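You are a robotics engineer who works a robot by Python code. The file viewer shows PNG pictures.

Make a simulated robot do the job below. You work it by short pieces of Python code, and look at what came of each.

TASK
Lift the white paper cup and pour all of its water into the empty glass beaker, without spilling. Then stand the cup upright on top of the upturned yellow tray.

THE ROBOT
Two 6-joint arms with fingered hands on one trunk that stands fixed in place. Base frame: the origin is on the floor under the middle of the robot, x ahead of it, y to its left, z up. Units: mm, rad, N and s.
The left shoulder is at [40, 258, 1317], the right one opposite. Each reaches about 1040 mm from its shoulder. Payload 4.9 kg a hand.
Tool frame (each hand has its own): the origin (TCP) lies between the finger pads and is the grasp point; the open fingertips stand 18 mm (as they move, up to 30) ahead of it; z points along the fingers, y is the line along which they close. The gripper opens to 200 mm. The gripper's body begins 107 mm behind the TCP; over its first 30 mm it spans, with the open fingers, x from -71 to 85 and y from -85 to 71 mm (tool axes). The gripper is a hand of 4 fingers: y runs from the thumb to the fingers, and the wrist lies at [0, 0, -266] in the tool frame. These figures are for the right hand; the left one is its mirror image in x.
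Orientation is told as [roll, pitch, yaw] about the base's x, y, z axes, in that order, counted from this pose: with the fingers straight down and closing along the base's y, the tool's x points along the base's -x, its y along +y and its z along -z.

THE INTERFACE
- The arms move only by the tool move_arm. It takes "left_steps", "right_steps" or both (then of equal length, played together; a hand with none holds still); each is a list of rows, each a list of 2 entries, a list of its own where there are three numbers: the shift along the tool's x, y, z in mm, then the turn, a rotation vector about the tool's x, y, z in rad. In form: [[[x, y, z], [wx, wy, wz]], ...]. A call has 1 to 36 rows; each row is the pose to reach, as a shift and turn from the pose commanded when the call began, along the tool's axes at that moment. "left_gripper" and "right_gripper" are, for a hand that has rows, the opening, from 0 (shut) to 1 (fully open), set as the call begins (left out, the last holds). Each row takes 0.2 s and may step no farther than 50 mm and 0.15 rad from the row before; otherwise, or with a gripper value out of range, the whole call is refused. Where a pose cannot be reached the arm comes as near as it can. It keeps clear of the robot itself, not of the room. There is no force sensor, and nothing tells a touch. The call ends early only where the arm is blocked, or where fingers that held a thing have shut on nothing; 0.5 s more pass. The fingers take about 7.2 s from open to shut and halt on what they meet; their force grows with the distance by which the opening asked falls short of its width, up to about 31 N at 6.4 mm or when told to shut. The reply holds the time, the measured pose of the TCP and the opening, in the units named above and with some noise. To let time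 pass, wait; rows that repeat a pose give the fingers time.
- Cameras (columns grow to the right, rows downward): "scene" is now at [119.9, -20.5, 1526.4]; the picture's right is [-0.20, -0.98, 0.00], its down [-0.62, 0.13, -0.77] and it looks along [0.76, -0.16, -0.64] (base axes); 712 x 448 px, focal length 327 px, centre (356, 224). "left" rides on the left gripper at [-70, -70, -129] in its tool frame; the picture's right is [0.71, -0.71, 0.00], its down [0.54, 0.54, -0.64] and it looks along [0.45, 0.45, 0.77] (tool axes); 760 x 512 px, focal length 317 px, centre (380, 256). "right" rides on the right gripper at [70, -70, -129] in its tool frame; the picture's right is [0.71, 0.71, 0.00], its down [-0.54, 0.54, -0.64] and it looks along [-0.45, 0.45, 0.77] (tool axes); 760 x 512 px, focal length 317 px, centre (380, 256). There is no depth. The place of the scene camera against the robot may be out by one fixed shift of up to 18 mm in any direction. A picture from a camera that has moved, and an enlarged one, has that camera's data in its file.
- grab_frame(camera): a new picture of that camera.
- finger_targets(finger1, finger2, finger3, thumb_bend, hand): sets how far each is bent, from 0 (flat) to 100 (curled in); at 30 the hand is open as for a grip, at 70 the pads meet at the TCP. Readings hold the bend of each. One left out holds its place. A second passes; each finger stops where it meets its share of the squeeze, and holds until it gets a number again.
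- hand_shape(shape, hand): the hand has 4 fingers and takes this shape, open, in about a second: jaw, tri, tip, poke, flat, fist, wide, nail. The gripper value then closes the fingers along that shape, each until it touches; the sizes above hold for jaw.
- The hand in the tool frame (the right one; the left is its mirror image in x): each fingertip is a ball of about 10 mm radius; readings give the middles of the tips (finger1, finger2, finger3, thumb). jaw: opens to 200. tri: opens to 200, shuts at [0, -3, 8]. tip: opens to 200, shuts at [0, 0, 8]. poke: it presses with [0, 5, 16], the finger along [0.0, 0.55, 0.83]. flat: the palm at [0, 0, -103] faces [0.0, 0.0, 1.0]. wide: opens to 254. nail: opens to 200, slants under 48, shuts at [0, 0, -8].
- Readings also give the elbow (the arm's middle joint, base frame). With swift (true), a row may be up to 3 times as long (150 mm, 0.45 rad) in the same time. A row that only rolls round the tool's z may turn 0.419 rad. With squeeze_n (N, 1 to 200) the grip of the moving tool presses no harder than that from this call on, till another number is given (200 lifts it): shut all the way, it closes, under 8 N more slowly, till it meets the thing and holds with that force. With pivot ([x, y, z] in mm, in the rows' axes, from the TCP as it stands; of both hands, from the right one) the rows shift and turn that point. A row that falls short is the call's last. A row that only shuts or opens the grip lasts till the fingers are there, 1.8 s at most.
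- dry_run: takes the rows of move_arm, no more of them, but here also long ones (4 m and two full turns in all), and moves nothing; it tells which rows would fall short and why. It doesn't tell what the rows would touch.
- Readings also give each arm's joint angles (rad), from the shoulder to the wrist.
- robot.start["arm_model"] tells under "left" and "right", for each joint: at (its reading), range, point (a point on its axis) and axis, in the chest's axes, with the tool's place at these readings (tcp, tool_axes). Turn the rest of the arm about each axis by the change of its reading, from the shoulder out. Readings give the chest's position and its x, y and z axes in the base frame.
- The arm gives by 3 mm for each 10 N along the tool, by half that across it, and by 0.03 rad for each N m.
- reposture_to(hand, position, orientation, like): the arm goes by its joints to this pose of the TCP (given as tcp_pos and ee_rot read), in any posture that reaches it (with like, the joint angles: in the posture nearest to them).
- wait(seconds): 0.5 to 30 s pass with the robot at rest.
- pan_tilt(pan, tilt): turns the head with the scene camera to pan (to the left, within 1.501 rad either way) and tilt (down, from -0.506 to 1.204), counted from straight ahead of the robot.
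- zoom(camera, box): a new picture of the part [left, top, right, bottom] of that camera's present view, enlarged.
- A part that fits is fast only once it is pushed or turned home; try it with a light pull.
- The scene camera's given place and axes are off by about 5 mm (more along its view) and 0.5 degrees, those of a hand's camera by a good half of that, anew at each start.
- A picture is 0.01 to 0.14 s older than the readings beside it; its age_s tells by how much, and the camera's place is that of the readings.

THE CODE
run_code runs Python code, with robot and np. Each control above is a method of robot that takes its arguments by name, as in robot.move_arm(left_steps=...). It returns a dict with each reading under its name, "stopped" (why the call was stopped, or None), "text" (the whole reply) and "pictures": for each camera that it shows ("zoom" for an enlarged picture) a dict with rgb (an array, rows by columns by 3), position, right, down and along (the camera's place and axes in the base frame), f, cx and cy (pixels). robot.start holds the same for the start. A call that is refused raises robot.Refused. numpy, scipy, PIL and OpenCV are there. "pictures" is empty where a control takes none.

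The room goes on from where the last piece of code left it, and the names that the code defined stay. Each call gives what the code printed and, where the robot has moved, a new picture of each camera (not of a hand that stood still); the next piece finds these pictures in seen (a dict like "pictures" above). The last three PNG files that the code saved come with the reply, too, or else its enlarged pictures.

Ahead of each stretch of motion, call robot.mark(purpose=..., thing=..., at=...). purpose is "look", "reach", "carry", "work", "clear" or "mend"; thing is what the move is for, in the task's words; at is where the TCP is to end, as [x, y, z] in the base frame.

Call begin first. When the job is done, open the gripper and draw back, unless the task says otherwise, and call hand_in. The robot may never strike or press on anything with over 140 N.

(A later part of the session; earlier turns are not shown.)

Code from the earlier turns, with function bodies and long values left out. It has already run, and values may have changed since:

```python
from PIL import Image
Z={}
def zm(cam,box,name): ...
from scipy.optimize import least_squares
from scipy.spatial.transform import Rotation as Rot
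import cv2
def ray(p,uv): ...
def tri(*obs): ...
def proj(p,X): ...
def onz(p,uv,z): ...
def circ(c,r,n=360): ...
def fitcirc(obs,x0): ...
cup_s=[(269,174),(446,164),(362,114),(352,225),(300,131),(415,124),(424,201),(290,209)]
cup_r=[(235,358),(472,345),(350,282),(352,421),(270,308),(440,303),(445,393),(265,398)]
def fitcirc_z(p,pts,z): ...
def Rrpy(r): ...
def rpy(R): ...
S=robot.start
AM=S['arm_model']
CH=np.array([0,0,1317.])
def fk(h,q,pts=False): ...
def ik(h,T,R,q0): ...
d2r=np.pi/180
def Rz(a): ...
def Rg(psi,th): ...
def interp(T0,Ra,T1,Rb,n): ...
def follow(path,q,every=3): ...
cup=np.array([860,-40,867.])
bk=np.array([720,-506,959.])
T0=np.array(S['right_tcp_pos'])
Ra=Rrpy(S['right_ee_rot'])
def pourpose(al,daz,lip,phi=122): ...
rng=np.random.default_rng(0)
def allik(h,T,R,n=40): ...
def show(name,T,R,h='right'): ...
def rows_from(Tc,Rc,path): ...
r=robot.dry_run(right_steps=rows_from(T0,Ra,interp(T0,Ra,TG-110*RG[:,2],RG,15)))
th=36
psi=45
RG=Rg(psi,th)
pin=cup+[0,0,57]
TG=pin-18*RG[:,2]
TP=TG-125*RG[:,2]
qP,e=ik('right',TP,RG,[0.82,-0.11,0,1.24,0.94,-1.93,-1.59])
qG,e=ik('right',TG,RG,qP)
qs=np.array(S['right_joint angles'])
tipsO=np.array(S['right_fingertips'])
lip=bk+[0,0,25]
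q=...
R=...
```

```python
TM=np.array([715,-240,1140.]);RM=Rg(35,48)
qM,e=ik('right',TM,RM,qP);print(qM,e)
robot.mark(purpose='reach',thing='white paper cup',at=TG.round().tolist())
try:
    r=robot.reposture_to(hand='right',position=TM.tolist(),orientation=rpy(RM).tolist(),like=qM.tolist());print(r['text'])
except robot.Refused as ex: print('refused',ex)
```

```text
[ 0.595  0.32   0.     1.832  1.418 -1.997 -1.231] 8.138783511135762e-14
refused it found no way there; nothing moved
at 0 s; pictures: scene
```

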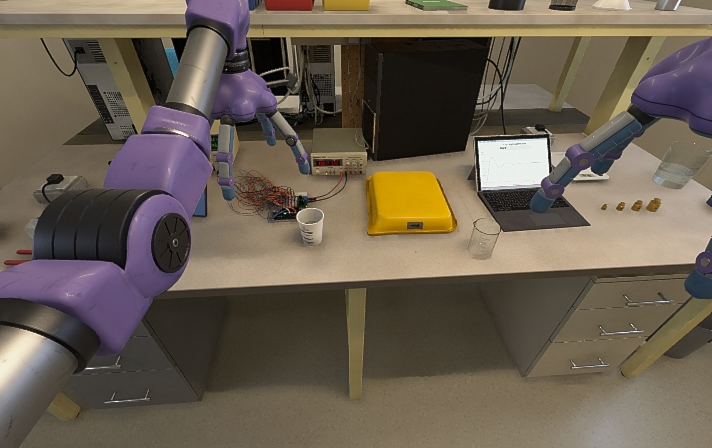

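```python
from scipy.optimize import minimize
idx=[0,1,3,4,5,6];rg=np.array(AM['right']['range'])
def seg(qa,qb,n=10): return [fk('right',qa+(qb-qa)*s) for s in np.linspace(0,1,n+1)]
def stats(P):
    T=np.array([p[0] for p in P]);L=np.linalg.norm(np.diff(T,axis=0),axis=1).sum()
    A=sum(np.arccos(np.clip((np.trace(P[i][1].T@P[i+1][1])-1)/2,-1,1)) for i in range(len(P)-1))
    v=T[-1]-T[0];s=np.clip((T-T[0])@v/(v@v),0,1);dev=np.linalg.norm(T-T[0]-s[:,None]*v,axis=1).max()
    sink=min(T[0,2],T[-1,2])-T[:,2].min()
    return L,A,dev,sink
def mk(x):
    q=np.zeros(7);q[idx]=x;return q
def cost(x):
    q=mk(x);a=stats(seg(qs,q));P=seg(q,qP);b=stats(P)
    low=min((tipsO@R.T+T)[:,2].min() for T,R in P[:-2])
    return a[0]+b[0]+150*(a[1]+b[1])+5*max(0,a[2]-140)+5*max(0,a[3]-25)+5*max(0,1040-low)
res=[]
for x0 in ([0,1.2,2.3,0,1,0.5],[0,1.2,2.3,1,-.5,-.5],[0,1.2,2.3,-1,1,1.5],[-.3,1.0,2.4,1.4,-1.2,-1]):
    bd=[(rg[i,0]+.12,rg[i,1]-.12) for i in idx];bd[1]=(0,1.25)
    s=minimize(cost,x0,bounds=bd,method='SLSQP',options=dict(maxiter=50,eps=1e-4))
    q=mk(s.x);res.append((s.fun,q));print(round(s.fun),q.round(2),np.round(stats(seg(qs,q)),1),np.round(stats(seg(q,qP)),1),fk('right',q)[0].round(),fk('right',q)[1][:,2])
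```

```text
2175 [ 0.44  0.    0.    1.71 -0.86  0.29 -0.21] [502.6   3.2  52.6   9.5] [504.2   2.5 156.    0. ] [ 772. -212. 1358.] [0.723 0.174 0.669]
2016 [ 0.52  0.89  0.    2.39  1.42 -0.87 -0.71] [673.8   3.3 138.9   2.5] [634.9   1.4 175.9   0. ] [ 549. -159. 1454.] [0.725 0.679 0.114]
2175 [ 0.76  0.94  0.    1.49 -1.65  1.66  1.04] [327.2   1.5  38.9   0. ] [1001.2    4.2  266.6    0. ] [ 659. -387. 1368.] [ 0.496  0.841 -0.215]
2022 [ 0.54  0.82  0.    2.37  1.38 -0.89 -0.67] [683.    3.3 140.    1.8] [622.3   1.5 164.4   0. ] [ 560. -163. 1465.] [0.731 0.664 0.158]
at 0 s; pictures: none, as the robot has not moved
```

```python
_ax={h:[np.array(a,float)/max(np.linalg.norm(a),1e-9) for a in AM[h]['axis']] for h in AM}
_K={h:[np.array([[0,-a[2],a[1]],[a[2],0,-a[0]],[-a[1],a[0],0]]) for a in _ax[h]] for h in AM}
_K2={h:[k@k for k in _K[h]] for h in AM};_P={h:np.array(AM[h]['point'],float) for h in AM};I3=np.eye(3)
_TA={h:Rot.from_matrix(np.array(AM[h]['tool_axes']).T).as_matrix() for h in AM}
def fk(h,q,pts=False):
    m=AM[h];R=I3;t=np.zeros(3);P=[]
    for i in range(7):
        p=_P[h][i]
        if pts:P.append(R@p+t+CH)
        if i==2: continue
        a=q[i]-m['at'][i];Ri=I3+np.sin(a)*_K[h][i]+(1-np.cos(a))*_K2[h][i]
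        t=R@(p-Ri@p)+t;R=R@Ri
    T=R@np.array(m['tcp'])+t+CH;RT=R@_TA[h]
    return (T,RT,np.array(P)) if pts else (T,RT)
def cost2(x):
    qa,qb=mk(x[:6]),mk(x[6:]);Ps=[seg(qs,qa,8),seg(qa,qb,8),seg(qb,qP,8)];st=[stats(P) for P in Ps]
    A=Ps[0]+Ps[1]+Ps[2][:-3]
    low=min((tipsO@R.T+T)[:,2].min() for T,R in A)
    ymax=max(T[1] for T,R in A)
    return sum(s[0]+150*s[1] for s in st)+5*max(0,st[1][2]-130)+5*max(0,st[1][3]-20)+5*max(0,1030-low)+5*max(0,ymax+190)
res=[]
for x0 in ([-.5,2.0,2.0,0.5,-.3,-.3, .4,.6,1.7,1.2,-1.6,-1.2],[.3,2.2,2.1,-1.3,1.7,1.6, .2,1,2,1,-1,-1],[-.2,2.0,2.0,-.5,.5,.8, .4,.6,1.7,1,-1.5,-1.2]):
    bd=[(rg[i,0]+.12,rg[i,1]-.12) for i in idx]*2;bd[1]=(1.9,2.45);bd[7]=(0,1.25)
    s=minimize(cost2,x0,bounds=bd,method='SLSQP',options=dict(maxiter=60,eps=1e-4))
    qa,qb=mk(s.x[:6]),mk(s.x[6:]);res.append((s.fun,qa,qb));print(round(s.fun),qa.round(2),qb.round(2))
    for a,b in ((qs,qa),(qa,qb),(qb,qP)): print('  ',np.round(stats(seg(a,b)),1),fk('right',b)[0].round(),fk('right',b)[1][:,2])
```

```text
1459 [ 0.05  2.45  0.    2.28 -0.21 -0.03  1.43] [ 0.19  0.39  0.    2.39  0.79 -0.75 -1.14]
   [323.7   1.3  49.3  23.7] [ 601. -237. 1319.] [ 0.793  0.409 -0.451]
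   [149.3   0.9  57.3   0. ] [ 612. -190. 1359.] [0.872 0.404 0.277]
   [446.3   1.4  97.9   0. ] [ 801.  -99. 1040.] [ 0.416  0.416 -0.809]
1270 [ 0.04  2.45  0.    2.31 -0.61 -0.03  1.9 ] [-0.03  0.91  0.    2.25  2.18 -0.08 -2.36]
   [307.    1.2  34.7  33. ] [ 589. -226. 1305.] [ 0.77   0.432 -0.469]
   [29.2  0.9  5.1  1.2] [ 602. -227. 1307.] [0.76  0.556 0.337]
   [400.8   1.4  71.7   0. ] [ 801.  -99. 1040.] [ 0.416  0.416 -0.809]
1202 [-0.11  2.45  0.    2.22 -0.76  0.    1.99] [-0.11  1.2   0.    2.22  2.74 -0.   -2.73]
   [313.3   1.1  26.5   7.8] [ 619. -259. 1253.] [ 0.743  0.383 -0.549]
   [0.2 0.8 0.1 0. ] [ 619. -259. 1253.] [0.818 0.56  0.128]
   [390.7   1.5  65.    0. ] [ 801.  -99. 1040.] [ 0.416  0.416 -0.809]
at 0 s; pictures: none, as the robot has not moved
```

```python
def cost3(x):
    qa,qb=mk(x[:6]),mk(x[6:])
    return cost2(x)+25*(np.abs(qa-qs).sum()+np.abs(qb-qa).sum()+np.abs(qP-qb).sum())
bd=[(rg[i,0]+.15,rg[i,1]-.15) for i in idx]*2;bd[1]=(1.9,2.40);bd[7]=(0,1.15);bd[4]=(.4,2.5);bd[10]=(-2.5,-.6);bd[2]=bd[8]=(.5,2.25)
s=minimize(cost3,[0,2.4,2.2,-.7,.4,1.6,.1,.8,2.2,1.3,-.7,-1.4],bounds=bd,method='SLSQP',options=dict(maxiter=80,eps=1e-4))
qa,qb=mk(s.x[:6]),mk(s.x[6:]);print(qa.round(2),qb.round(2))
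for a,b in ((qs,qa),(qa,qb),(qb,qP)): print('  ',np.round(stats(seg(a,b)),1),fk('right',b)[0].round(),fk('right',b)[1][:,2],fk('right',b,True)[2][[3,5]].round())
def ease(n): 
    s=np.linspace(0,1,n+1)[1:];return 0.35*s+0.65*(3*s**2-2*s**3)
pathA=[fk('right',qs+(qa-qs)*u) for u in ease(11)]
r=robot.dry_run(right_steps=rows_from(T0,Ra,pathA));print(r['text'])
follow(interp(*fk('right',qb),TP,RG,12),qb,2)
```

```text
[ 0.03  2.4   0.    2.05 -0.55  0.4   1.66] [ 0.24  0.45  0.    2.25  0.96 -0.6  -1.1 ]
   [298.5   1.   30.8  11.7] [ 624. -307. 1331.] [ 0.711  0.37  -0.598] [[  64. -510. 1593.]
 [ 435. -405. 1490.]]
   [209.3   1.1  63.6   0. ] [ 648. -205. 1356.] [0.842 0.442 0.309] [[ 153. -420.  998.]
 [ 424. -322. 1274.]]
   [427.1   1.5  93.7   0. ] [ 801.  -99. 1040.] [ 0.416  0.416 -0.809] [[ 330. -223. 1083.]
 [ 690. -210. 1255.]]
every row is in reach
right fingertips at the last pose, as now bent (base frame): [[554.0, -273.0, 1255.0], [621.0, -207.0, 1377.0], [706.0, -333.0, 1400.0], [638.0, -401.0, 1277.0]]
1 [ 674. -187. 1303.] [ 0.3   0.42  0.    2.17  1.17 -0.85 -1.27] 0.0 elb [ 171. -409. 1000.] wr [ 451. -330. 1273.]
3 [ 699. -170. 1251.] [ 0.38  0.33  0.    2.06  1.27 -1.16 -1.34] 0.0 elb [ 201. -378. 1000.] wr [ 486. -327. 1275.]
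5 [ 724. -152. 1198.] [ 0.47  0.21  0.    1.93  1.29 -1.47 -1.38] 0.0 elb [ 235. -336. 1007.] wr [ 528. -314. 1276.]
7 [ 750. -135. 1145.] [ 0.57  0.1   0.    1.77  1.25 -1.72 -1.42] 0.0 elb [ 269. -293. 1022.] wr [ 577. -289. 1275.]
9 [ 775. -117. 1092.] [ 0.68 -0.01  0.    1.56  1.14 -1.9  -1.47] 0.0 elb [ 300. -255. 1047.] wr [ 632. -254. 1269.]
11 [ 801.  -99. 1040.] [ 0.8  -0.09  0.    1.29  0.98 -1.96 -1.56] 0.0 elb [ 330. -223. 1083.] wr [ 690. -210. 1255.]
at 0 s; pictures: scene
```

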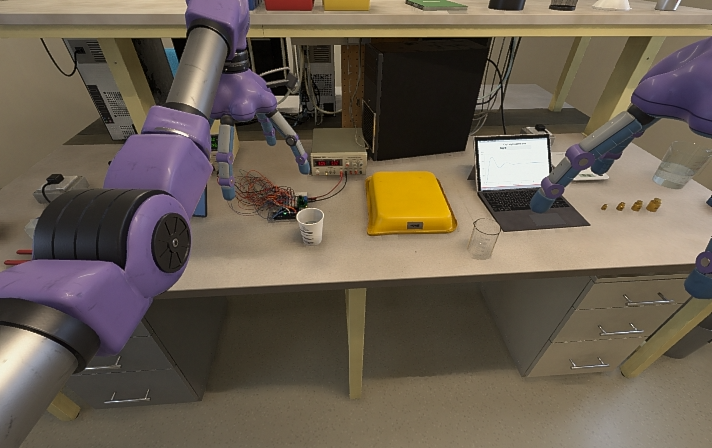

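```python
def cost4(x):
    q=mk(x);Pa=seg(qa,q);a=stats(Pa);T,R=fk('right',q)
    b=np.linalg.norm(T-TP)+150*np.linalg.norm(Rot.from_matrix(R.T@RG).as_rotvec())
    return a[0]+150*a[1]+1.6*b+5*max(0,a[2]-130)+5*max(0,a[3]-20)+5*max(0,max(p[0][1] for p in Pa)+260)
s=minimize(cost4,qb[idx],bounds=bd[6:],method='SLSQP',options=dict(maxiter=80,eps=1e-4));qb=mk(s.x)
TB,RB=fk('right',qb);print(qb,TB,RB[:,2],stats(seg(qa,qb)))
robot.mark(purpose='reach',thing='white paper cup',at=TG.round().tolist())
r=robot.move_arm(right_steps=rows_from(T0,Ra,pathA),right_gripper=0.68);print(r['text'])
picA=r['pictures'];rA=r
try:
    r=robot.reposture_to(hand='right',position=TB.tolist(),orientation=rpy(RB).tolist(),like=qb.tolist());print(r['text'])
except robot.Refused as ex: print('refused',ex)
```

```text
[-0.085  1.15   0.     2.25   1.141 -0.6   -1.111] [ 615.384 -268.049 1143.156] [ 0.824  0.473 -0.311] (np.float64(254.09334416739148), np.float64(1.0213124759417567), np.float64(47.74570693616298), np.float64(0.0))
time: 2.6
left_tcp_pos: [758.6, 72.5, 1192.9]
left_ee_rot: [0.002, -0.003, -0.363]
left_opening: 199.7
left_shape: jaw
left_bend: [30.0, 30.0, 30.0, 30.0]
left_fingertips: [[-109.7, 0.3, 7.8], [-0.2, 110.3, 7.2], [110.1, 0.4, 8.1], [-0.5, -110.2, 7.9]]
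left_joint angles: [1.45, -0.264, 0.0, 0.588, 1.19, -2.787, 2.679]
left_elbow: [401.5, 162.6, 1308.2]
right_tcp_pos: [622.9, -305.8, 1331.1]
right_ee_rot: [0.643, -0.717, -0.372]
right_opening: 135.2
right_shape: jaw
right_bend: [43.0, 43.0, 43.0, 43.0]
right_fingertips: [[77.9, -1.1, 8.2], [0.0, 77.9, 8.1], [-78.1, 0.0, 7.9], [-0.2, -77.0, 7.5]]
right_joint angles: [0.03, 2.414, 0.0, 2.051, -0.522, 0.405, 1.642]
right_elbow: [65.8, -505.7, 1597.1]
right joints allow a turn about the tool's z of: [1.222, -4.538]
chest position: [-0.1, 0.9, 1316.5]
chest axes: [[1.0, 0.0, -0.0001], [0.0, 1.0, -0.0003], [0.0001, 0.0003, 1.0]]
head pan, tilt: [-0.202, 0.689]
time: 7.7
left_tcp_pos: [758.7, 72.4, 1192.8]
left_ee_rot: [0.002, -0.003, -0.363]
left_opening: 199.7
left_shape: jaw
left_bend: [30.0, 30.0, 30.0, 30.0]
left_fingertips: [[-109.7, 0.3, 7.8], [-0.2, 110.3, 7.2], [110.1, 0.4, 8.1], [-0.5, -110.2, 7.9]]
left_joint angles: [1.45, -0.264, 0.0, 0.588, 1.189, -2.786, 2.679]
left_elbow: [401.5, 162.6, 1308.2]
right_tcp_pos: [615.9, -267.8, 1143.0]
right_ee_rot: [0.291, -1.24, 0.215]
right_opening: 135.2
right_shape: jaw
right_bend: [43.0, 43.0, 43.0, 43.0]
right_fingertips: [[77.9, -1.1, 8.2], [0.0, 77.9, 8.1], [-78.1, 0.0, 7.9], [-0.2, -77.0, 7.5]]
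right_joint angles: [-0.417, 1.993, 0.0, 2.251, -0.695, -0.394, 1.141]
right_elbow: [129.9, -599.5, 1441.4]
chest position: [-0.1, 0.6, 1316.5]
chest axes: [[1.0, 0.0001, -0.0001], [-0.0001, 1.0, -0.0001], [0.0001, 0.0001, 1.0]]
head pan, tilt: [-0.202, 0.689]
at 8 s; pictures: scene, right
```

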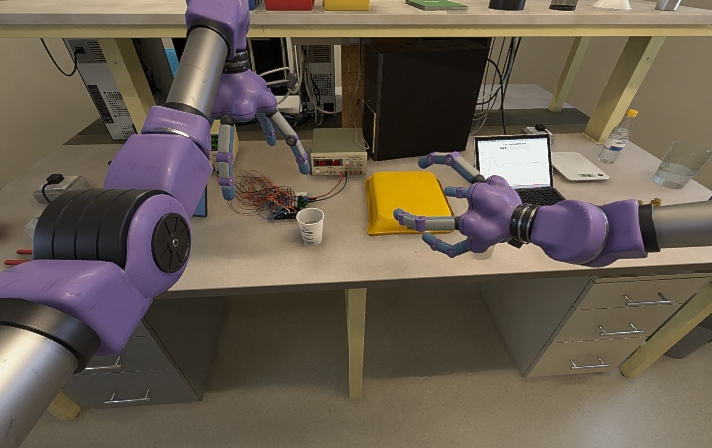

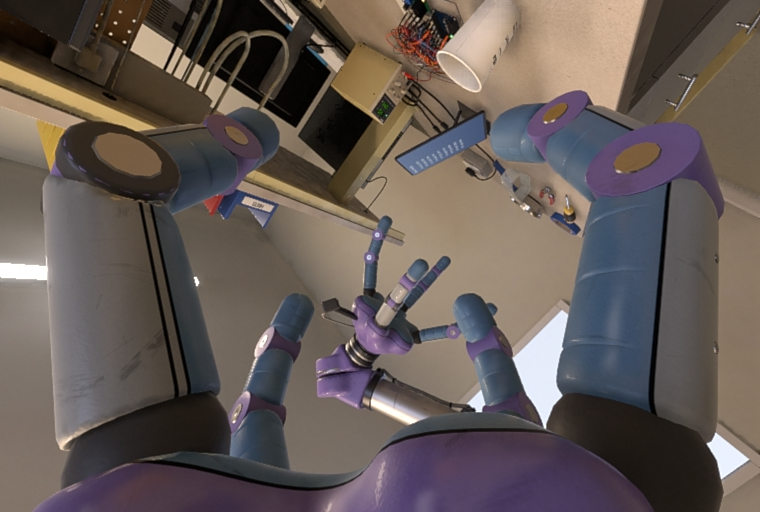

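```python
rB=r;picB=dict(seen)
qc=np.array(r['right_joint angles'])
for T,R in [(TP,RG),(np.array([760,-170,1075.]),Rg(40,45)),(np.array([740,-190,1090.]),Rg(38,52)),(np.array([700,-220,1110.]),Rg(35,60))]:
    print(T)
    for q in allik('right',T,R,60):
        P=seg(qc,q);print('  ',q.round(2),np.round(stats(P),1),np.array([p[0] for p in P])[[3,5,7]].round().tolist())
zm('scene',[380,135,540,270],'s_hand')
zm('right',[410,0,550,100],'rB_cup')
zm('right',[290,200,500,430],'rB_left')
```

```text
[ 800.565  -99.435 1039.689]
   [ 0.8  -0.09  0.    1.29  0.98 -1.96 -1.56] [1258.3    3.5  438.7   55.4] [[696.0, -594.0, 1289.0], [693.0, -699.0, 1173.0], [748.0, -580.0, 1020.0]]
   [ 0.8  -0.09  0.    1.29  2.84  1.96  0.29] [1427.9    6.3  454.9   35.5] [[664.0, -356.0, 1296.0], [653.0, -543.0, 1428.0], [696.0, -694.0, 1236.0]]
[ 760. -170. 1075.]
   [ 0.63  0.08  0.    1.62  1.19 -1.95 -1.46] [995.3   3.  369.2  39.1] [[690.0, -534.0, 1272.0], [688.0, -627.0, 1188.0], [720.0, -544.0, 1067.0]]
[ 740. -190. 1090.]
   [ 0.53  0.18  0.    1.76  1.25 -1.8  -1.46] [857.4   2.6 325.5  32.4] [[687.0, -499.0, 1257.0], [689.0, -582.0, 1189.0], [712.0, -514.0, 1086.0]]
[ 700. -220. 1110.]
   [ 0.36  0.38  0.    1.95 -2.74  1.55  0.78] [171.6   0.6  33.3   0. ] [[614.0, -277.0, 1168.0], [630.0, -286.0, 1153.0], [658.0, -282.0, 1129.0]]
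   [ 0.36  0.38  0.    1.95  1.31 -1.55 -1.45] [648.5   2.  257.2  23.3] [[679.0, -446.0, 1232.0], [683.0, -512.0, 1186.0], [693.0, -467.0, 1111.0]]
s_hand (448, 712, 3) {'position': array([ 120.1,  -20.4, 1526.4]), 'right': array([-0.201, -0.98 ,  0.   ]), 'down': array([-0.623,  0.128, -0.772]), 'along': array([ 0.756, -0.155, -0.636]), 'f': 1084.7, 'cx': 10.9, 'cy': 295.3, 'age_s': 0.041}
rB_cup (512, 760, 3) {'position': array([ 520.3, -394.9, 1110.1]), 'right': array([-0.556,  0.574, -0.601]), 'down': array([-0.611,  0.208,  0.764]), 'along': array([0.564, 0.792, 0.234]), 'f': 1624.8, 'cx': -132.0, 'cy': 1310.7, 'age_s': 0.03}
rB_left (512, 760, 3) {'position': array([ 520.3, -394.9, 1110.1]), 'right': array([-0.556,  0.574, -0.601]), 'down': array([-0.611,  0.208,  0.764]), 'along': array([0.564, 0.792, 0.234]), 'f': 706.4, 'cx': 346.6, 'cy': 124.7, 'age_s': 0.03}
at 8 s; pictures: s_hand.png, rB_cup.png, rB_left.png
```

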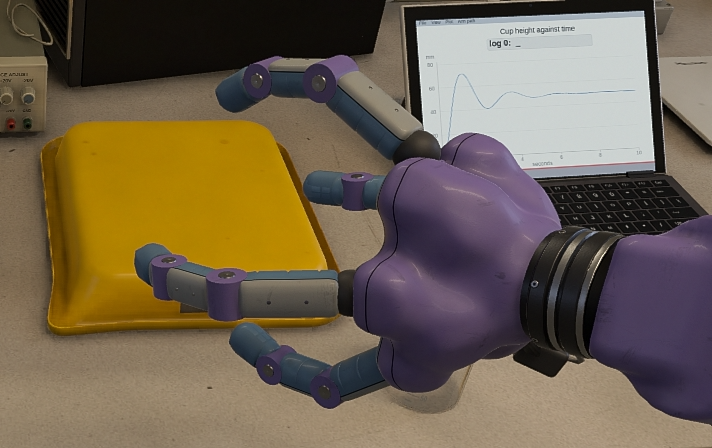

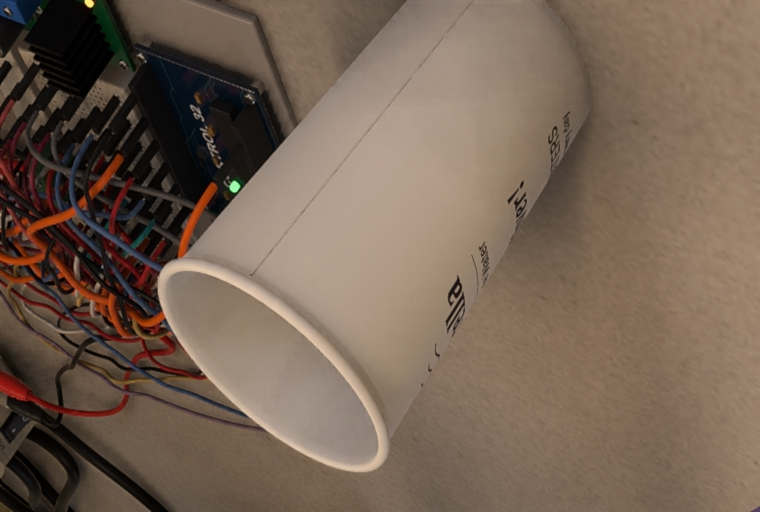

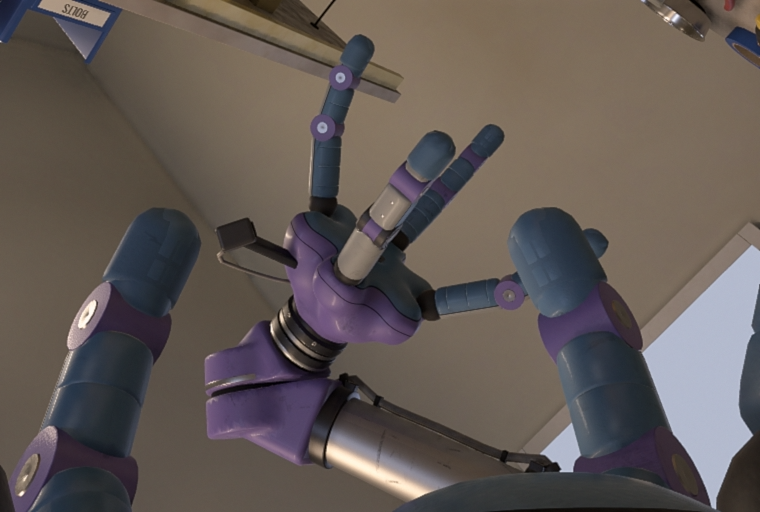

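```python
def q5A(q): return q[4]+np.pi-2*np.arctan(0.5*np.tan(abs(q[5])/2))
print(q5A(qP))
def cost5(x):
    q=mk(x);Pa=seg(qc,q);a=stats(Pa);T,R=fk('right',q)
    b=np.linalg.norm(T-TP)+150*np.linalg.norm(Rot.from_matrix(R.T@RG).as_rotvec())
    return a[0]+150*a[1]+1.1*b+5*max(0,a[2]-140)+5*max(0,a[3]-15)+5*max(0,max(p[0][1] for p in Pa)+200)+3000*max(0,abs(q5A(q)-np.pi)-.2)
bd5=[(rg[i,0]+.15,rg[i,1]-.15) for i in idx];bd5[1]=(0,.5);bd5[2]=(.5,2.2);bd5[4]=(-2.5,-.5)
for x0 in ([.3,.45,2.0,.6,-.7,-.6],[.3,.45,2.0,1,-1.2,-1]):
    s=minimize(cost5,x0,bounds=bd5,method='SLSQP',options=dict(maxiter=80,eps=1e-4));qb=mk(s.x)
    TB,RB=fk('right',qb);print(s.fun,qb,TB,RB[:,2],np.round(stats(seg(qc,qb)),1))
show('B',TB,RB)
```

```text
2.8383428525379544
686.10384629783 [-0.182  0.5    0.     2.2    0.454 -0.5   -1.314] [ 640.022 -278.842 1092.421] [ 0.974  0.221 -0.053] [176.1   0.5  72.7   0.4]
686.1035398169398 [-0.182  0.5    0.     2.2    0.454 -0.5   -1.314] [ 640.038 -278.841 1092.465] [ 0.974  0.221 -0.053] [176.1   0.5  72.7   0.4]
B [ 640. -279. 1092.] [-0.84 -1.49  1.07]
    [-0.18  0.5   0.    2.2   0.45 -0.5  -1.31] elb [  13. -437.  989.] wr [ 381. -337. 1107.]
at 8 s; pictures: none, as the robot has not moved
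```

```python
qb=np.array([-0.06,0.48,0,2.18,0.5,-0.62,-1.3]);TB,RB=fk('right',qb);print(TB,RB[:,2],np.round(stats(seg(qc,qb)),1));sol=allik('right',TB,RB,80);print(sol)
if len(sol)==1:
    robot.mark(purpose='reach',thing='white paper cup',at=TG.round().tolist())
    try:
        r=robot.reposture_to(hand='right',position=TB.tolist(),orientation=rpy(RB).tolist(),like=qb.tolist());print(r['text'])
    except robot.Refused as ex: print('refused',ex)
```

```text
[ 668.077 -285.418 1128.492] [ 0.979  0.197 -0.05 ] [210.1   0.6  86.4   2.6]
[array([-0.06,  0.48,  0.  ,  2.18,  0.5 , -0.62, -1.3 ])]
refused it found no way there; nothing moved
at 8 s; pictures: scene
```

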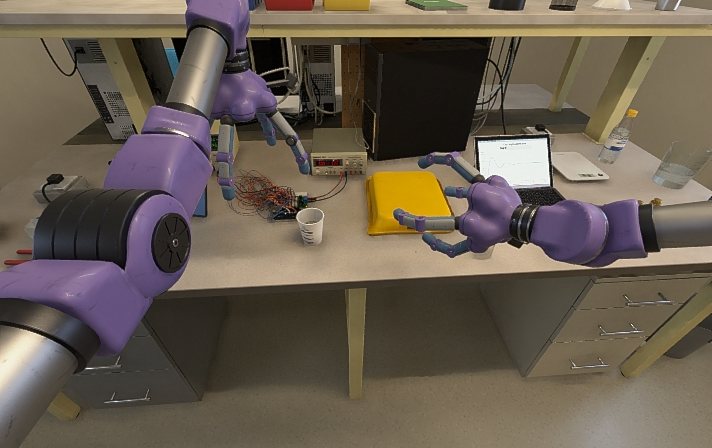

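```python
Tc,Rc=fk('right',np.array([-0.085,1.15,0,2.25,1.141,-0.6,-1.111]))
def dry(path):
    r=robot.dry_run(right_steps=rows_from(Tc,Rc,path));print(r['text'].split('\n')[0]);return r
r=dry(seg(qc,qb,20)[1:]);print({k:v for k,v in r.items() if k!='pictures'})
dry(interp(Tc,Rc,TB,RB,6))
for T,R in [(TP,RG),(np.array([760,-170,1075.]),Rg(40,45)),(np.array([740,-190,1090.]),Rg(38,52)),(np.array([700,-220,1110.]),Rg(35,60))]:
    dry(interp(Tc,Rc,T,R,10))
```

```text
every row is in reach
{'stopped': None, 'text': 'every row is in reach\nright fingertips at the last pose, as now bent (base frame): [[673.0, -290.0, 1051.0], [660.0, -208.0, 1123.0], [679.0, -278.0, 1206.0], [691.0, -359.0, 1134.0]]', 'every row is in reach': '', 'right fingertips at the last pose, as now bent (base frame)': [[673.0, -290.0, 1051.0], [660.0, -208.0, 1123.0], [679.0, -278.0, 1206.0], [691.0, -359.0, 1134.0]]}
right hand would fall short: row 6 (row 6: joint 2 at its end (1 is at the shoulder); short by 9.0 mm and 0.07 rad; another posture of the arm reaches the last pose)
right hand would fall short: row 3, 4, 5, 6, 7, 8, 9, 10 (row 3: joint 2 at its end (1 is at the shoulder); short by 25.0 mm and 0.07 rad; another posture of the arm reaches the last pose)
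right hand would fall short: row 4, 5, 6, 7, 8, 9, 10 (row 4: joint 2 at its end (1 is at the shoulder); short by 17.0 mm and 0.052 rad; another posture of the arm reaches the last pose)
right hand would fall short: row 4, 5, 6, 7, 8, 9, 10 (row 4: joint 2 at its end (1 is at the shoulder); short by 4.0 mm and 0.0 rad; another posture of the arm reaches the last pose)
right hand would fall short: row 7, 8, 9, 10 (row 7: joint 2 at its end (1 is at the shoulder); short by 12.0 mm and 0.035 rad; another posture of the arm reaches the last pose)
at 8 s; pictures: scene
```

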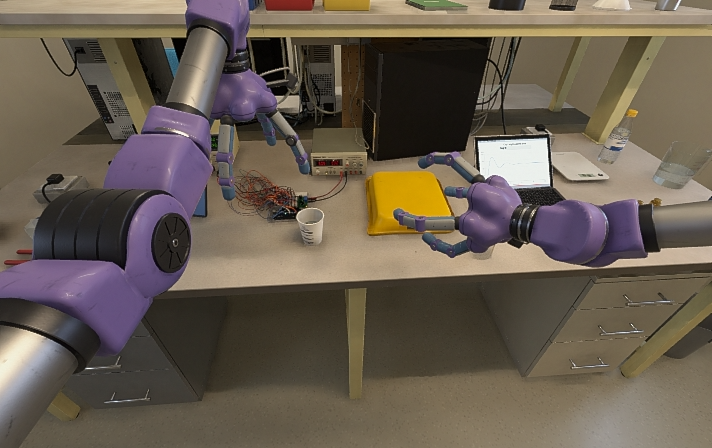

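```python
cup_B=[(158,290),(180,259),(250,277),(320,332),(370,396),(389,445),(360,471),(290,449),(220,396),(172,333)]
def fitc(obs,x0,w=None):
    def f(x):
        res=[]
        for k,(p,pts) in enumerate(obs):
            C=proj(p,circ(x[:3],x[3],1440));dist=np.linalg.norm(x[:3]-p['position'])
            zz=(x[:3]-p['position'])@p['along']
            for uv in pts:
                res.append(cv2.pointPolygonTest(C.astype(np.float32),(float(uv[0]),float(uv[1])),True)*zz/p['f']*(w[k] if w else 1))
        return res
    s=least_squares(f,np.array(x0,float),diff_step=1e-4);return s.x,np.round(s.fun,1)
print(fitc([(Z['s_cup'],cup_s),(Z['r_cup'],cup_r),(Z['rB_cup'],cup_B)],[858,-40,960,39],[.3,.5,1]))
print(fitc([(Z['r_cup'],cup_r),(Z['rB_cup'],cup_B)],[858,-40,960,39]))
print('led',tri((Z['r_cup'],(135.5,393)),(Z['rB_cup'],(90,3))),tri((Z['s_cup'],(331,104)),(Z['rB_cup'],(90,3))))
print('green',tri((Z['s_cup'],(197,150)),(Z['rB_cup'],(235,186))))
print('seam',tri((Z['r_cup'],(271,304)),(Z['rB_cup'],(251,275))))
Rm=Rrpy(rB['right_ee_rot']);Tm=np.array(rB['right_tcp_pos'])
def onplane_tool(p,uv,axis,val,T,R):
    o,d=ray(p,uv);o=R.T@(o-T);d=R.T@d;return o+d*(val-o[axis])/d[axis]
for n,uv,v in (('tip',(232,95),0),('dip',(257,80),13),('pip',(318,82),14),('base',(417,152),0)): print(n,onplane_tool(Z['s_hand'],uv,1,v,Tm,Rm))
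for n,uv,v in (('tip',(515,137),0),('dip',(555,112),-13),('pip',(636,157),-14)): print(n,onplane_tool(picB['right'],uv,1,v,Tm,Rm))
for n,uv,v in (('dip',(608,77),-13),('pip',(643,156),-14)): print('open',n,onplane_tool(S['pictures']['right'],uv,1,v,T0,Ra))
print(picA.keys())
if 'right' in picA: Image.fromarray(picA['right']['rgb']).save('A.png')
```

```text
(array([864.404, -36.433, 952.764,  40.109]), array([ 1.6, -1. ,  0.3, -0.4,  0.9, -0.2, -0.9,  0.6,  0.1,  0.6,  1.7, -1.6,  1.6,  2.4, -1.3, -0.6,  1.2,  0.7, -1.6, -1.5, -0.8, -0.6,  0.2, -1. , -1.3,
       -0.2]))
(array([871.353, -31.08 , 949.963,  40.195]), array([-0.6,  2.2,  0.5, -0.9,  0.5,  2.8, -0.2,  0.2,  1.6,  1.2, -1.6, -1.8, -1.4, -2. , -1.1, -1.5, -1.5, -0.2]))
led (array([1035.308,  -26.632,  867.673]), [1.4, 1.4]) (array([1022.108,  -34.652,  872.98 ]), [0.1, 0.1])
green (array([997.393,  35.965, 871.821]), [0.4, 0.4])
seam (array([859.02 , -69.065, 948.756]), [1.5, 1.5])
tip [-77.139   0.      5.357]
dip [-90.79   13.    -24.096]
pip [-92.607  14.    -64.851]
base [ -56.792    0.    -113.384]
tip [76.417  0.    -1.283]
dip [ 87.378 -13.    -28.324]
pip [ 88.729 -14.    -65.711]
open dip [101.261 -13.    -30.464]
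open pip [ 89.449 -14.    -66.492]
dict_keys([])
at 8 s; pictures: none, as the robot has not moved
```

```python
cup=np.array([863,-37,862.]);pin=cup+[0,0,57];TG=pin-7*RG[:,2];TP=TG-120*RG[:,2]
qP,e=ik('right',TP,RG,qP);qG,e=ik('right',TG,RG,qP);print(TP,qP,qG)
def handpts(rho=(78,78,78,78),left=False):
    out=[]
    for rr,dv in zip(rho,([1,0],[0,1],[-1,0],[0,-1])):
        pip=(np.interp(rr,[10,45,78,110],[58,78,91,90]),np.interp(rr,[10,45,78,110],[-55,-59,-65,-66]))
        dip=(np.interp(rr,[10,45,78,110],[28,64,89,101]),np.interp(rr,[10,45,78,110],[-20,-21,-26,-29]))
        J=np.array([(55,-120),pip,dip,(rr,7)])
        for a,b in zip(J[:-1],J[1:]):
            for s in np.linspace(0,1,5):
                p=a+(b-a)*s;out.append([p[0]*dv[0],p[0]*dv[1],p[1],16 if p[1]<-15 else 13])
        out.append([52*dv[0],52*dv[1],-145,32])
    out+=[[0,0,-155,50],[0,0,-210,40],[0,0,-266,65],[70,-70,-135,25],[60,-60,-160,25]]
    out=np.array(out,float)
    if left: out[:,0]*=-1
    return out
def world(Pn,T,R): return np.c_[Pn[:,:3]@R.T+T,Pn[:,3]]
LH=world(handpts((110,)*4,True),np.array(S['left_tcp_pos']),Rrpy(S['left_ee_rot']))
def clear(A,B): return (np.linalg.norm(A[:,None,:3]-B[None,:,:3],axis=2)-A[:,None,3]-B[None,:,3]).min()
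HP=handpts()
def bez(c,s): return (1-s)**3*c[0]+3*s*(1-s)**2*c[1]+3*s*s*(1-s)*c[2]+s**3*c[3]
def cost6(x):
    c=[qc,mk(x[:6]),mk(x[6:]),qP];Q=np.array([bez(c,s) for s in np.linspace(0,1,21)]);P=[fk('right',q) for q in Q];a=stats(P)
    cl=min(clear(world(HP,T,R),LH) for T,R in P[12:-1:2])
    return a[0]+150*a[1]+5*max(0,85-cl)+400*(np.diff(Q,axis=0)**2).sum()+2000*max(0,Q[2:,5].max()+.42)+2000*max(0,Q[:,3].max()-2.3)+5*max(0,1070-min(p[0][2] for p in P[:15]))
s=minimize(cost6,np.r_[[-.3,1.2,2.25,0,-.6,0],[0,.4,2.1,.9,-.9,-1.4]],method='SLSQP',options=dict(maxiter=60,eps=1e-4))
cB=[qc,mk(s.x[:6]),mk(s.x[6:]),qP]
Q=[bez(cB,u) for u in ease(26)];pathB=[fk('right',q) for q in Q]
for q,(T,R) in list(zip(Q,pathB))[1::2]: print(q.round(2),T.round(),R[:,2].round(2),round(clear(world(HP,T,R),LH)))
print('grasp clearance',clear(world(HP,TG,RG),LH))
dry(pathB)
def steps(path,T,R):
    P=[(T,R)]+list(path)
    return max(np.linalg.norm(a[0]-b[0]) for a,b in zip(P[:-1],P[1:])),max(np.linalg.norm(Rot.from_matrix(a[1].T@b[1]).as_rotvec()) for a,b in zip(P[:-1],P[1:]))
print(steps(pathB,Tc,Rc))
```

```text
[ 810.215  -89.785 1021.745] [ 0.809 -0.108  0.     1.233  0.931 -1.888 -1.615] [ 0.924 -0.159  0.     0.769  0.716 -1.433 -1.879]
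[-0.4   1.94  0.    2.26 -0.55 -0.4   0.97] [ 619. -279. 1143.] [ 0.85  0.43 -0.3 ] 195
[-0.38  1.85  0.    2.27 -0.34 -0.42  0.72] [ 621. -294. 1142.] [ 0.88  0.38 -0.29] 202
[-0.35  1.71  0.    2.28 -0.1  -0.45  0.41] [ 620. -307. 1138.] [ 0.9   0.33 -0.29] 211
[-0.3   1.52  0.    2.3   0.15 -0.5   0.06] [ 618. -315. 1133.] [ 0.92  0.29 -0.28] 217
[-0.24  1.29  0.    2.3   0.39 -0.58 -0.29] [ 619. -317. 1128.] [ 0.93  0.26 -0.27] 217
[-0.15  1.04  0.    2.28  0.6  -0.69 -0.63] [ 629. -312. 1123.] [ 0.93  0.25 -0.26] 209
[-0.04  0.77  0.    2.22  0.76 -0.83 -0.93] [ 651. -302. 1117.] [ 0.93  0.25 -0.27] 193
[ 0.09  0.53  0.    2.12  0.88 -1.   -1.18] [ 685. -281. 1104.] [ 0.91  0.28 -0.3 ] 170
[ 0.24  0.31  0.    1.97  0.94 -1.2  -1.37] [ 727. -245. 1086.] [ 0.87  0.34 -0.37] 139
[ 0.4   0.14  0.    1.78  0.97 -1.4  -1.5 ] [ 768. -195. 1065.] [ 0.78  0.4  -0.48] 112
[ 0.57  0.01  0.    1.57  0.97 -1.6  -1.57] [ 796. -144. 1045.] [ 0.66  0.45 -0.6 ] 91
[ 0.71 -0.07  0.    1.38  0.95 -1.77 -1.61] [ 808. -107. 1030.] [ 0.52  0.45 -0.72] 70
[ 0.81 -0.11  0.    1.23  0.93 -1.89 -1.61] [ 810.  -90. 1022.] [ 0.42  0.42 -0.81] 50
grasp clearance 53.776160133271645
every row is in reach
(np.float64(34.23163455702481), np.float64(0.1054291427339355))
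at 8 s; pictures: scene
```

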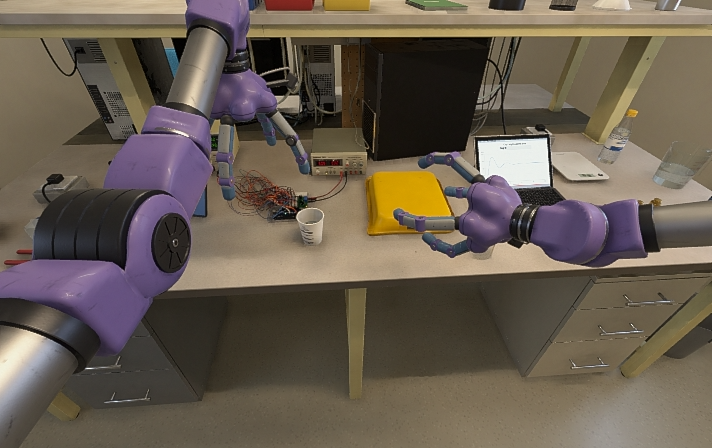

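```python
def go(path,**kw):
    global Tc,Rc,r
    r=robot.move_arm(right_steps=rows_from(Tc,Rc,path),**kw)
    Tc,Rc=path[-1]
    rep(r);print('cmd',Tc.round(1),rpy(Rc).round(3));return r
def rep(r):
    print('\n'.join(l for l in r['text'].split('\n') if not l.startswith(('left_','chest','head'))),'stopped:',r['stopped'])
robot.mark(purpose='reach',thing='white paper cup',at=TG.round().tolist())
go(pathB)
```

```text
time: 11.4
right_tcp_pos: [676.9, -286.8, 1106.4]
right_ee_rot: [0.332, -1.254, -0.055]
right_opening: 135.2
right_shape: jaw
right_bend: [43.0, 43.0, 43.0, 43.0]
right_fingertips: [[77.9, -1.1, 8.2], [0.0, 77.9, 8.1], [-78.1, 0.0, 7.9], [-0.2, -77.0, 7.5]]
right_joint angles: [-0.703, 2.56, 0.0, 2.143, -0.351, -0.988, 1.689]
right_elbow: [266.4, -461.7, 1534.0]
right hand out of reach, approached as far as the arm can: row 16 (row 16: joint 2 at its end (1 is at the shoulder); short by 10.0 mm and 0.017 rad)
right joints allow a turn about the tool's z of: [1.222, -4.712] stopped: None
cmd [ 810.2  -89.8 1021.7] [-0.    -0.628  0.785]
at 11 s; pictures: scene, right
```

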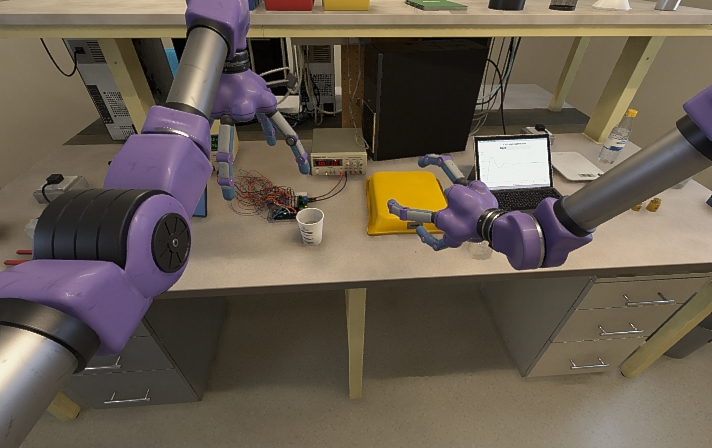

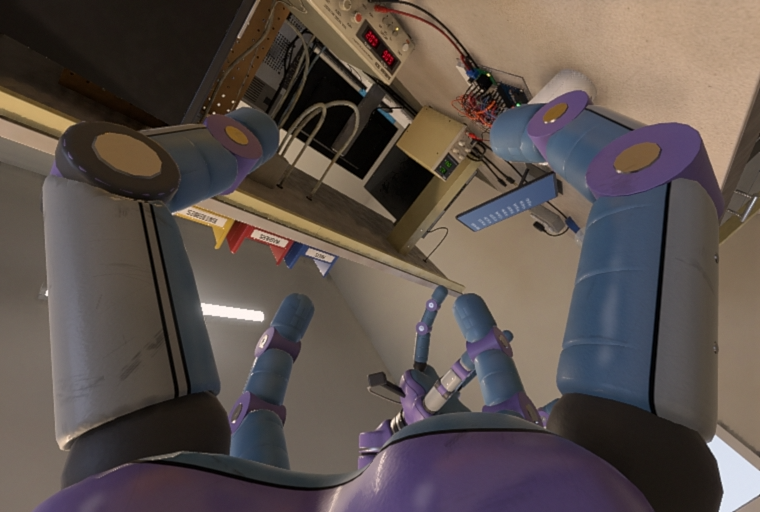

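```python
rC=r;picC=dict(seen);qc=np.array(r['right_joint angles'])
print(fk('right',qc)[0]);d=robot.dry_run(right_steps=[[[0,0,0],[0,0,0]]]);print(d['text'])
Rm=Rrpy(rC['right_ee_rot']);print((np.array(rC['right_fingertips'])@Rm.T+rC['right_tcp_pos']).round(1))
print('row16',(np.array(rC['right_fingertips'])@pathB[15][1].T+pathB[15][0]).round(1))
def cylclear(W,c,rad):
    dr=np.hypot(W[:,0]-c[0],W[:,1]-c[1])-rad;dz=W[:,2]-c[2]
    return (np.where((dr>0)&(dz>0),np.hypot(dr,dz),np.maximum(dr,dz))-W[:,3]).min()
for phi in (90,105,120,135):
  for rf in (68,110):
    H=handpts((56,44,rf,44));row=[]
    for al in (45,55,65,75,85,95,105,115):
        daz=110;lip=bk+[0,0,25]-12*np.array([np.cos(daz*d2r),np.sin(daz*d2r),0])
        T,R=pourpose(al,daz,lip,phi);W=world(H,T,R);row.append(round(cylclear(W,bk,38)))
    print(phi,rf,row,'lowest',(W[:,2]-W[:,3]).min().round())
def campose(T,R):
    p0=S['pictures']['right'];a=np.array([-.4533,.4533,.7675]);rt=np.array([.7071,.7071,0]);dn=np.cross(a,rt)
    return dict(position=T+R@[70,-70,-129],right=R@rt,down=R@dn,along=R@a,f=317.3,cx=380,cy=256)
for roll in (0,-np.pi/2):
    for al in (55,105):
        T,R=pourpose(al,daz,lip,130);c=campose(T,R@Rz(roll));print(roll,al,c['position'].round(),proj(c,np.array([lip,bk,bk-[0,0,90]])).round().tolist())
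print(ik('right',TP,RG@Rz(-np.pi/2),qP+[0,0,0,0,0,0,1.5]))
```

```text
[ 676.911 -286.793 1107.91 ]
every row is in reach
right fingertips at the last pose, as now bent (base frame): [[661.0, -283.0, 1031.0], [665.0, -210.0, 1113.0], [709.0, -286.0, 1179.0], [704.0, -359.0, 1097.0]]
[[ 660.5 -284.3 1029.8]
 [ 664.3 -209.7 1111.9]
 [ 708.4 -286.  1178.3]
 [ 703.6 -358.7 1096.6]]
row16 [[ 667.9 -279.2 1027.8]
 [ 671.8 -204.2 1109.4]
 [ 716.8 -279.8 1175.9]
 [ 711.9 -353.1 1094.7]]
90 68 [-17, -18, -18, -21, -22, -22, -21, -18] lowest 876.0
90 110 [-17, -18, -18, -21, -22, -22, -21, -18] lowest 876.0
105 68 [-14, -13, -13, -11, -10, -8, -6, -4] lowest 914.0
105 110 [-14, -13, -13, -11, -10, -8, -6, -4] lowest 914.0
120 68 [-7, -3, 2, 4, 6, 8, 10, 10] lowest 949.0
120 110 [-7, -3, 2, 4, 6, 8, 10, 11] lowest 949.0
135 68 [3, 8, 13, 13, 13, 11, 5, -1] lowest 954.0
135 110 [3, 8, 13, 17, 13, 8, 3, 1] lowest 937.0
0 55 [ 694. -610. 1151.] [[366.0, 318.0], [378.0, 323.0], [415.0, 294.0]]
0 105 [ 641. -464. 1150.] [[366.0, 318.0], [361.0, 353.0], [372.0, 398.0]]
-1.5707963267948966 55 [ 738. -477. 1138.] [[274.0, 239.0], [240.0, 233.0], [224.0, 216.0]]
-1.5707963267948966 105 [ 702. -377. 1058.] [[274.0, 239.0], [210.0, 241.0], [47.0, 232.0]]
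(array([ 0.833, -0.125,  0.   ,  1.235,  0.938, -1.995, -3.002]), np.float64(0.14450819982250362))
at 11 s; pictures: scene
```

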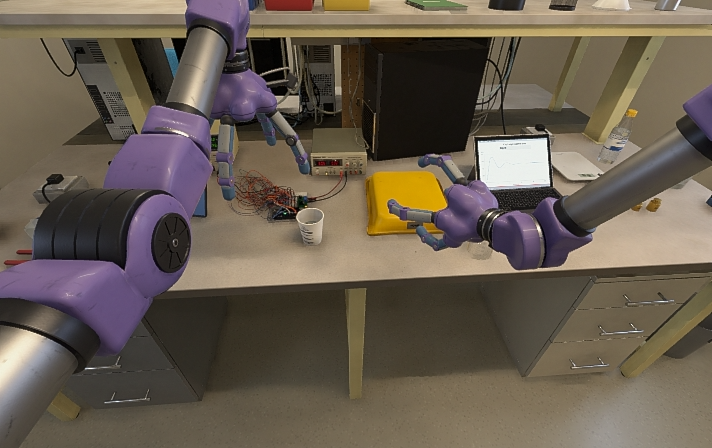

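```python
def fkJ(q):
    h='right';m=AM[h];R=I3;t=np.zeros(3);P=[];A=[]
    for i in idx:
        p=_P[h][i];P.append(R@p+t+CH);A.append(R@_ax[h][i])
        a=q[i]-m['at'][i];Ri=I3+np.sin(a)*_K[h][i]+(1-np.cos(a))*_K2[h][i]
        t=R@(p-Ri@p)+t;R=R@Ri
    T=R@np.array(m['tcp'])+t+CH;A=np.array(A);P=np.array(P)
    return T,R@_TA[h],np.r_[np.cross(A,T-P).T/1000,A.T]
def simdls(q,path,lam,it,w,sub=2,off=np.zeros(3)):
    q=q.copy();prev=fk('right',q);W=np.r_[1,1,1,w,w,w];out=[]
    for T,R in path:
        for Ti,Ri in interp(*prev,T,R,sub):
            for k in range(it):
                t,r_,J=fkJ(q);e=np.r_[(Ti+off-t)/1000,Rot.from_matrix(Ri@r_.T).as_rotvec()]*W;J=J*W[:,None]
                if np.linalg.norm(e)<1e-4:break
                q[idx]+=J.T@np.linalg.solve(J@J.T+lam**2*np.eye(6),e);q=np.clip(q,rg[:,0],rg[:,1])
        prev=(T,R);out.append(q.copy())
    return np.array(out)
variants=[(l,it,w) for l in (.003,.01,.03) for it in (10,60) for w in (.3,1)]
print('old',[round(simdls(np.array(rB['right_joint angles']),pathB[:16],*v)[-1,1],2) for v in variants])
def mkpath(x,n1=10,n2=10):
    qm=np.array([x[0],np.pi/2,0,x[1],x[2],x[3],x[4]]);v=np.array([0,-1,0,0,-.15,0,.2])
    c1=[qc,qc+(qm-qc)*np.array([.7,.33,0,.7,.5,.7,.5]),qm-v*.33,qm];c2=[qm,qm+v*.6,mk(x[5:]),qP]
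    return np.array([bez(c1,s) for s in np.linspace(0,1,n1+1)]+[bez(c2,s) for s in np.linspace(0,1,n2+1)[1:]])
def cost7(x):
    Q=mkpath(x,7,14);P=[fk('right',q) for q in Q];a=stats(P)
    cl=min(clear(world(HP,T,R),LH) for T,R in P[11:-1:2])
    return a[0]+100*a[1]+5*max(0,85-cl)+200*(np.diff(Q,axis=0)**2).sum()+2000*max(0,Q[:,5].max()+.42)+2000*max(0,Q[:,3].max()-2.28)+5*max(0,1085-min(p[0][2] for p in P[:17]))
s=minimize(cost7,np.r_[[-.3,2.2,-.2,-.6,1.4],[0,.4,2.1,.9,-.9,-1.4]],method='SLSQP',options=dict(maxiter=60,eps=1e-4))
def resample(Q,dmax=30,amax=.12,jmax=.2):
    P=[fk('right',q) for q in Q]
    c=np.r_[0,np.cumsum([max(np.linalg.norm(P[i+1][0]-P[i][0])/dmax,np.linalg.norm(Rot.from_matrix(P[i][1].T@P[i+1][1]).as_rotvec())/amax,np.abs(Q[i+1]-Q[i]).max()/jmax) for i in range(len(Q)-1)])]
    n=int(np.ceil(c[-1]));wt=np.r_[.4,.75,np.ones(n-2),.7,.35];u=np.cumsum(wt)/wt.sum()*c[-1]
    return np.array([np.interp(u,c,Q[:,j]) for j in range(7)]).T
QC=resample(mkpath(s.x,50,100));pathC=[fk('right',q) for q in QC];print(len(QC))
for q,(T,R) in list(zip(QC,pathC))[1::2]: print(q.round(2),T.round(),R[:,2].round(2),round(clear(world(HP,T,R),LH)))
for oy in (-2,-1,0,1): print(oy,[round(float(simdls(qc,pathC[:20],*v,off=np.array([0,oy,0.]))[-1,1]),2) for v in variants])
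```

```text
old [np.float64(2.57), np.float64(2.57), np.float64(2.57), np.float64(2.57), np.float64(2.57), np.float64(2.57), np.float64(2.57), np.float64(2.57), np.float64(2.57), np.float64(2.57), np.float64(2.57), np.float64(2.57)]
27
[-0.63  2.44  0.    2.17 -0.3  -0.86  1.46] [ 672. -314. 1117.] [ 0.92  0.22 -0.33] 198
[-0.51  2.24  0.    2.2  -0.22 -0.68  1.07] [ 656. -337. 1123.] [ 0.91  0.19 -0.37] 223
[-0.42  1.99  0.    2.23 -0.13 -0.54  0.68] [ 639. -337. 1123.] [ 0.9   0.24 -0.38] 230
[-0.37  1.64  0.    2.25 -0.08 -0.45  0.41] [ 624. -329. 1118.] [ 0.91  0.29 -0.29] 228
[-0.36  1.38  0.    2.26 -0.07 -0.47  0.38] [ 619. -332. 1108.] [ 0.94  0.27 -0.22] 231
[-0.28  1.03  0.    2.28  0.16 -0.59  0.03] [ 620. -331. 1105.] [ 0.97  0.17 -0.17] 228
[-0.17  0.79  0.    2.27  0.41 -0.74 -0.37] [ 634. -323. 1101.] [ 0.97  0.14 -0.21] 215
[-0.04  0.57  0.    2.21  0.64 -0.93 -0.76] [ 659. -301. 1092.] [ 0.95  0.17 -0.28] 189
[ 0.14  0.36  0.    2.08  0.84 -1.14 -1.13] [ 698. -263. 1082.] [ 0.89  0.26 -0.36] 153
[ 0.3   0.21  0.    1.91  0.95 -1.34 -1.37] [ 737. -220. 1072.] [ 0.82  0.36 -0.44] 124
[ 0.47  0.09  0.    1.72  1.   -1.52 -1.52] [ 773. -175. 1058.] [ 0.72  0.43 -0.54] 104
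[ 0.64 -0.02  0.    1.48  0.99 -1.71 -1.6 ] [ 800. -127. 1041.] [ 0.58  0.46 -0.67] 86
[ 0.78 -0.09  0.    1.27  0.94 -1.86 -1.62] [ 810.  -95. 1025.] [ 0.44  0.43 -0.79] 56
-2 [0.22, 0.22, 0.22, 0.22, 0.22, 0.22, 0.22, 0.22, 0.22, 0.22, 0.22, 0.22]
-1 [0.22, 0.22, 0.22, 0.22, 0.22, 0.22, 0.22, 0.22, 0.22, 0.22, 0.22, 0.22]
0 [0.21, 0.21, 0.21, 0.21, 0.21, 0.21, 0.21, 0.21, 0.21, 0.21, 0.21, 0.21]
1 [2.57, 2.57, 2.57, 2.57, 2.57, 2.57, 2.57, 2.57, 0.21, 0.21, 0.21, 0.21]
at 11 s; pictures: none, as the robot has not moved
```

```python
pathC=[(T+np.array([0,-2.5,0])*np.exp(-((q[1]-np.pi/2)/.45)**2),R) for q,(T,R) in zip(QC,[fk('right',q) for q in QC])]
ok=True
for oy in (-1.5,0,1.5):
    o=[round(float(simdls(qc,pathC[:20],*v,off=np.array([0,oy,0.]))[-1,1]),2) for v in variants];print(oy,o);ok&=max(o)<1
Tc,Rc=fk('right',qc);Tc=np.array([677.3,-286.5,1107.4]);print(steps(pathC,Tc,Rc),rpy(Rc))
d=dry(pathC)
if ok and 'every row' in d['text']:
    robot.mark(purpose='mend',thing='white paper cup',at=pathC[11][0].round().tolist())
    go(pathC[:12])
    if r['right_joint angles'][1]<1.3 and 'out of reach' not in r['text']:
        robot.mark(purpose='reach',thing='white paper cup',at=TG.round().tolist())
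        go(pathC[12:])
```

```text
-1.5 [0.22, 0.22, 0.22, 0.22, 0.22, 0.22, 0.22, 0.22, 0.22, 0.22, 0.22, 0.22]
0 [0.21, 0.21, 0.21, 0.21, 0.21, 0.21, 0.21, 0.21, 0.21, 0.21, 0.21, 0.21]
1.5 [0.21, 0.21, 0.21, 0.21, 0.21, 0.21, 0.21, 0.21, 0.21, 0.21, 0.21, 0.21]
(np.float64(29.49595709944342), np.float64(0.11788677734454756)) [ 0.325 -1.255 -0.048]
every row is in reach
time: 14.4
right_tcp_pos: [620.9, -330.8, 1105.8]
right_ee_rot: [1.204, -1.078, -1.064]
right_opening: 135.2
right_shape: jaw
right_bend: [43.0, 43.0, 43.0, 43.0]
right_fingertips: [[77.9, -1.1, 8.2], [0.0, 77.9, 8.1], [-78.1, 0.0, 7.9], [-0.2, -77.0, 7.5]]
right_joint angles: [-0.281, 1.04, 0.0, 2.279, 0.147, -0.583, 0.045]
right_elbow: [15.0, -580.6, 1125.9]
right joints allow a turn about the tool's z of: [2.967, -2.967] stopped: None
cmd [ 620.3 -331.4 1104.9] [ 1.196 -1.078 -1.059]
time: 17.9
right_tcp_pos: [808.9, -91.6, 1021.7]
right_ee_rot: [-0.002, -0.634, 0.784]
right_opening: 135.2
right_shape: jaw
right_bend: [43.0, 43.0, 43.0, 43.0]
right_fingertips: [[77.9, -1.1, 8.2], [0.0, 77.9, 8.1], [-78.1, 0.0, 7.9], [-0.2, -77.0, 7.5]]
right_joint angles: [0.805, -0.106, 0.0, 1.239, 0.932, -1.883, -1.616]
right_elbow: [330.3, -217.5, 1082.5]
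right joints allow a turn about the tool's z of: [4.538, -1.396] stopped: None
cmd [ 810.2  -89.8 1021.7] [-0.    -0.628  0.785]
at 18 s; pictures: scene, right
```

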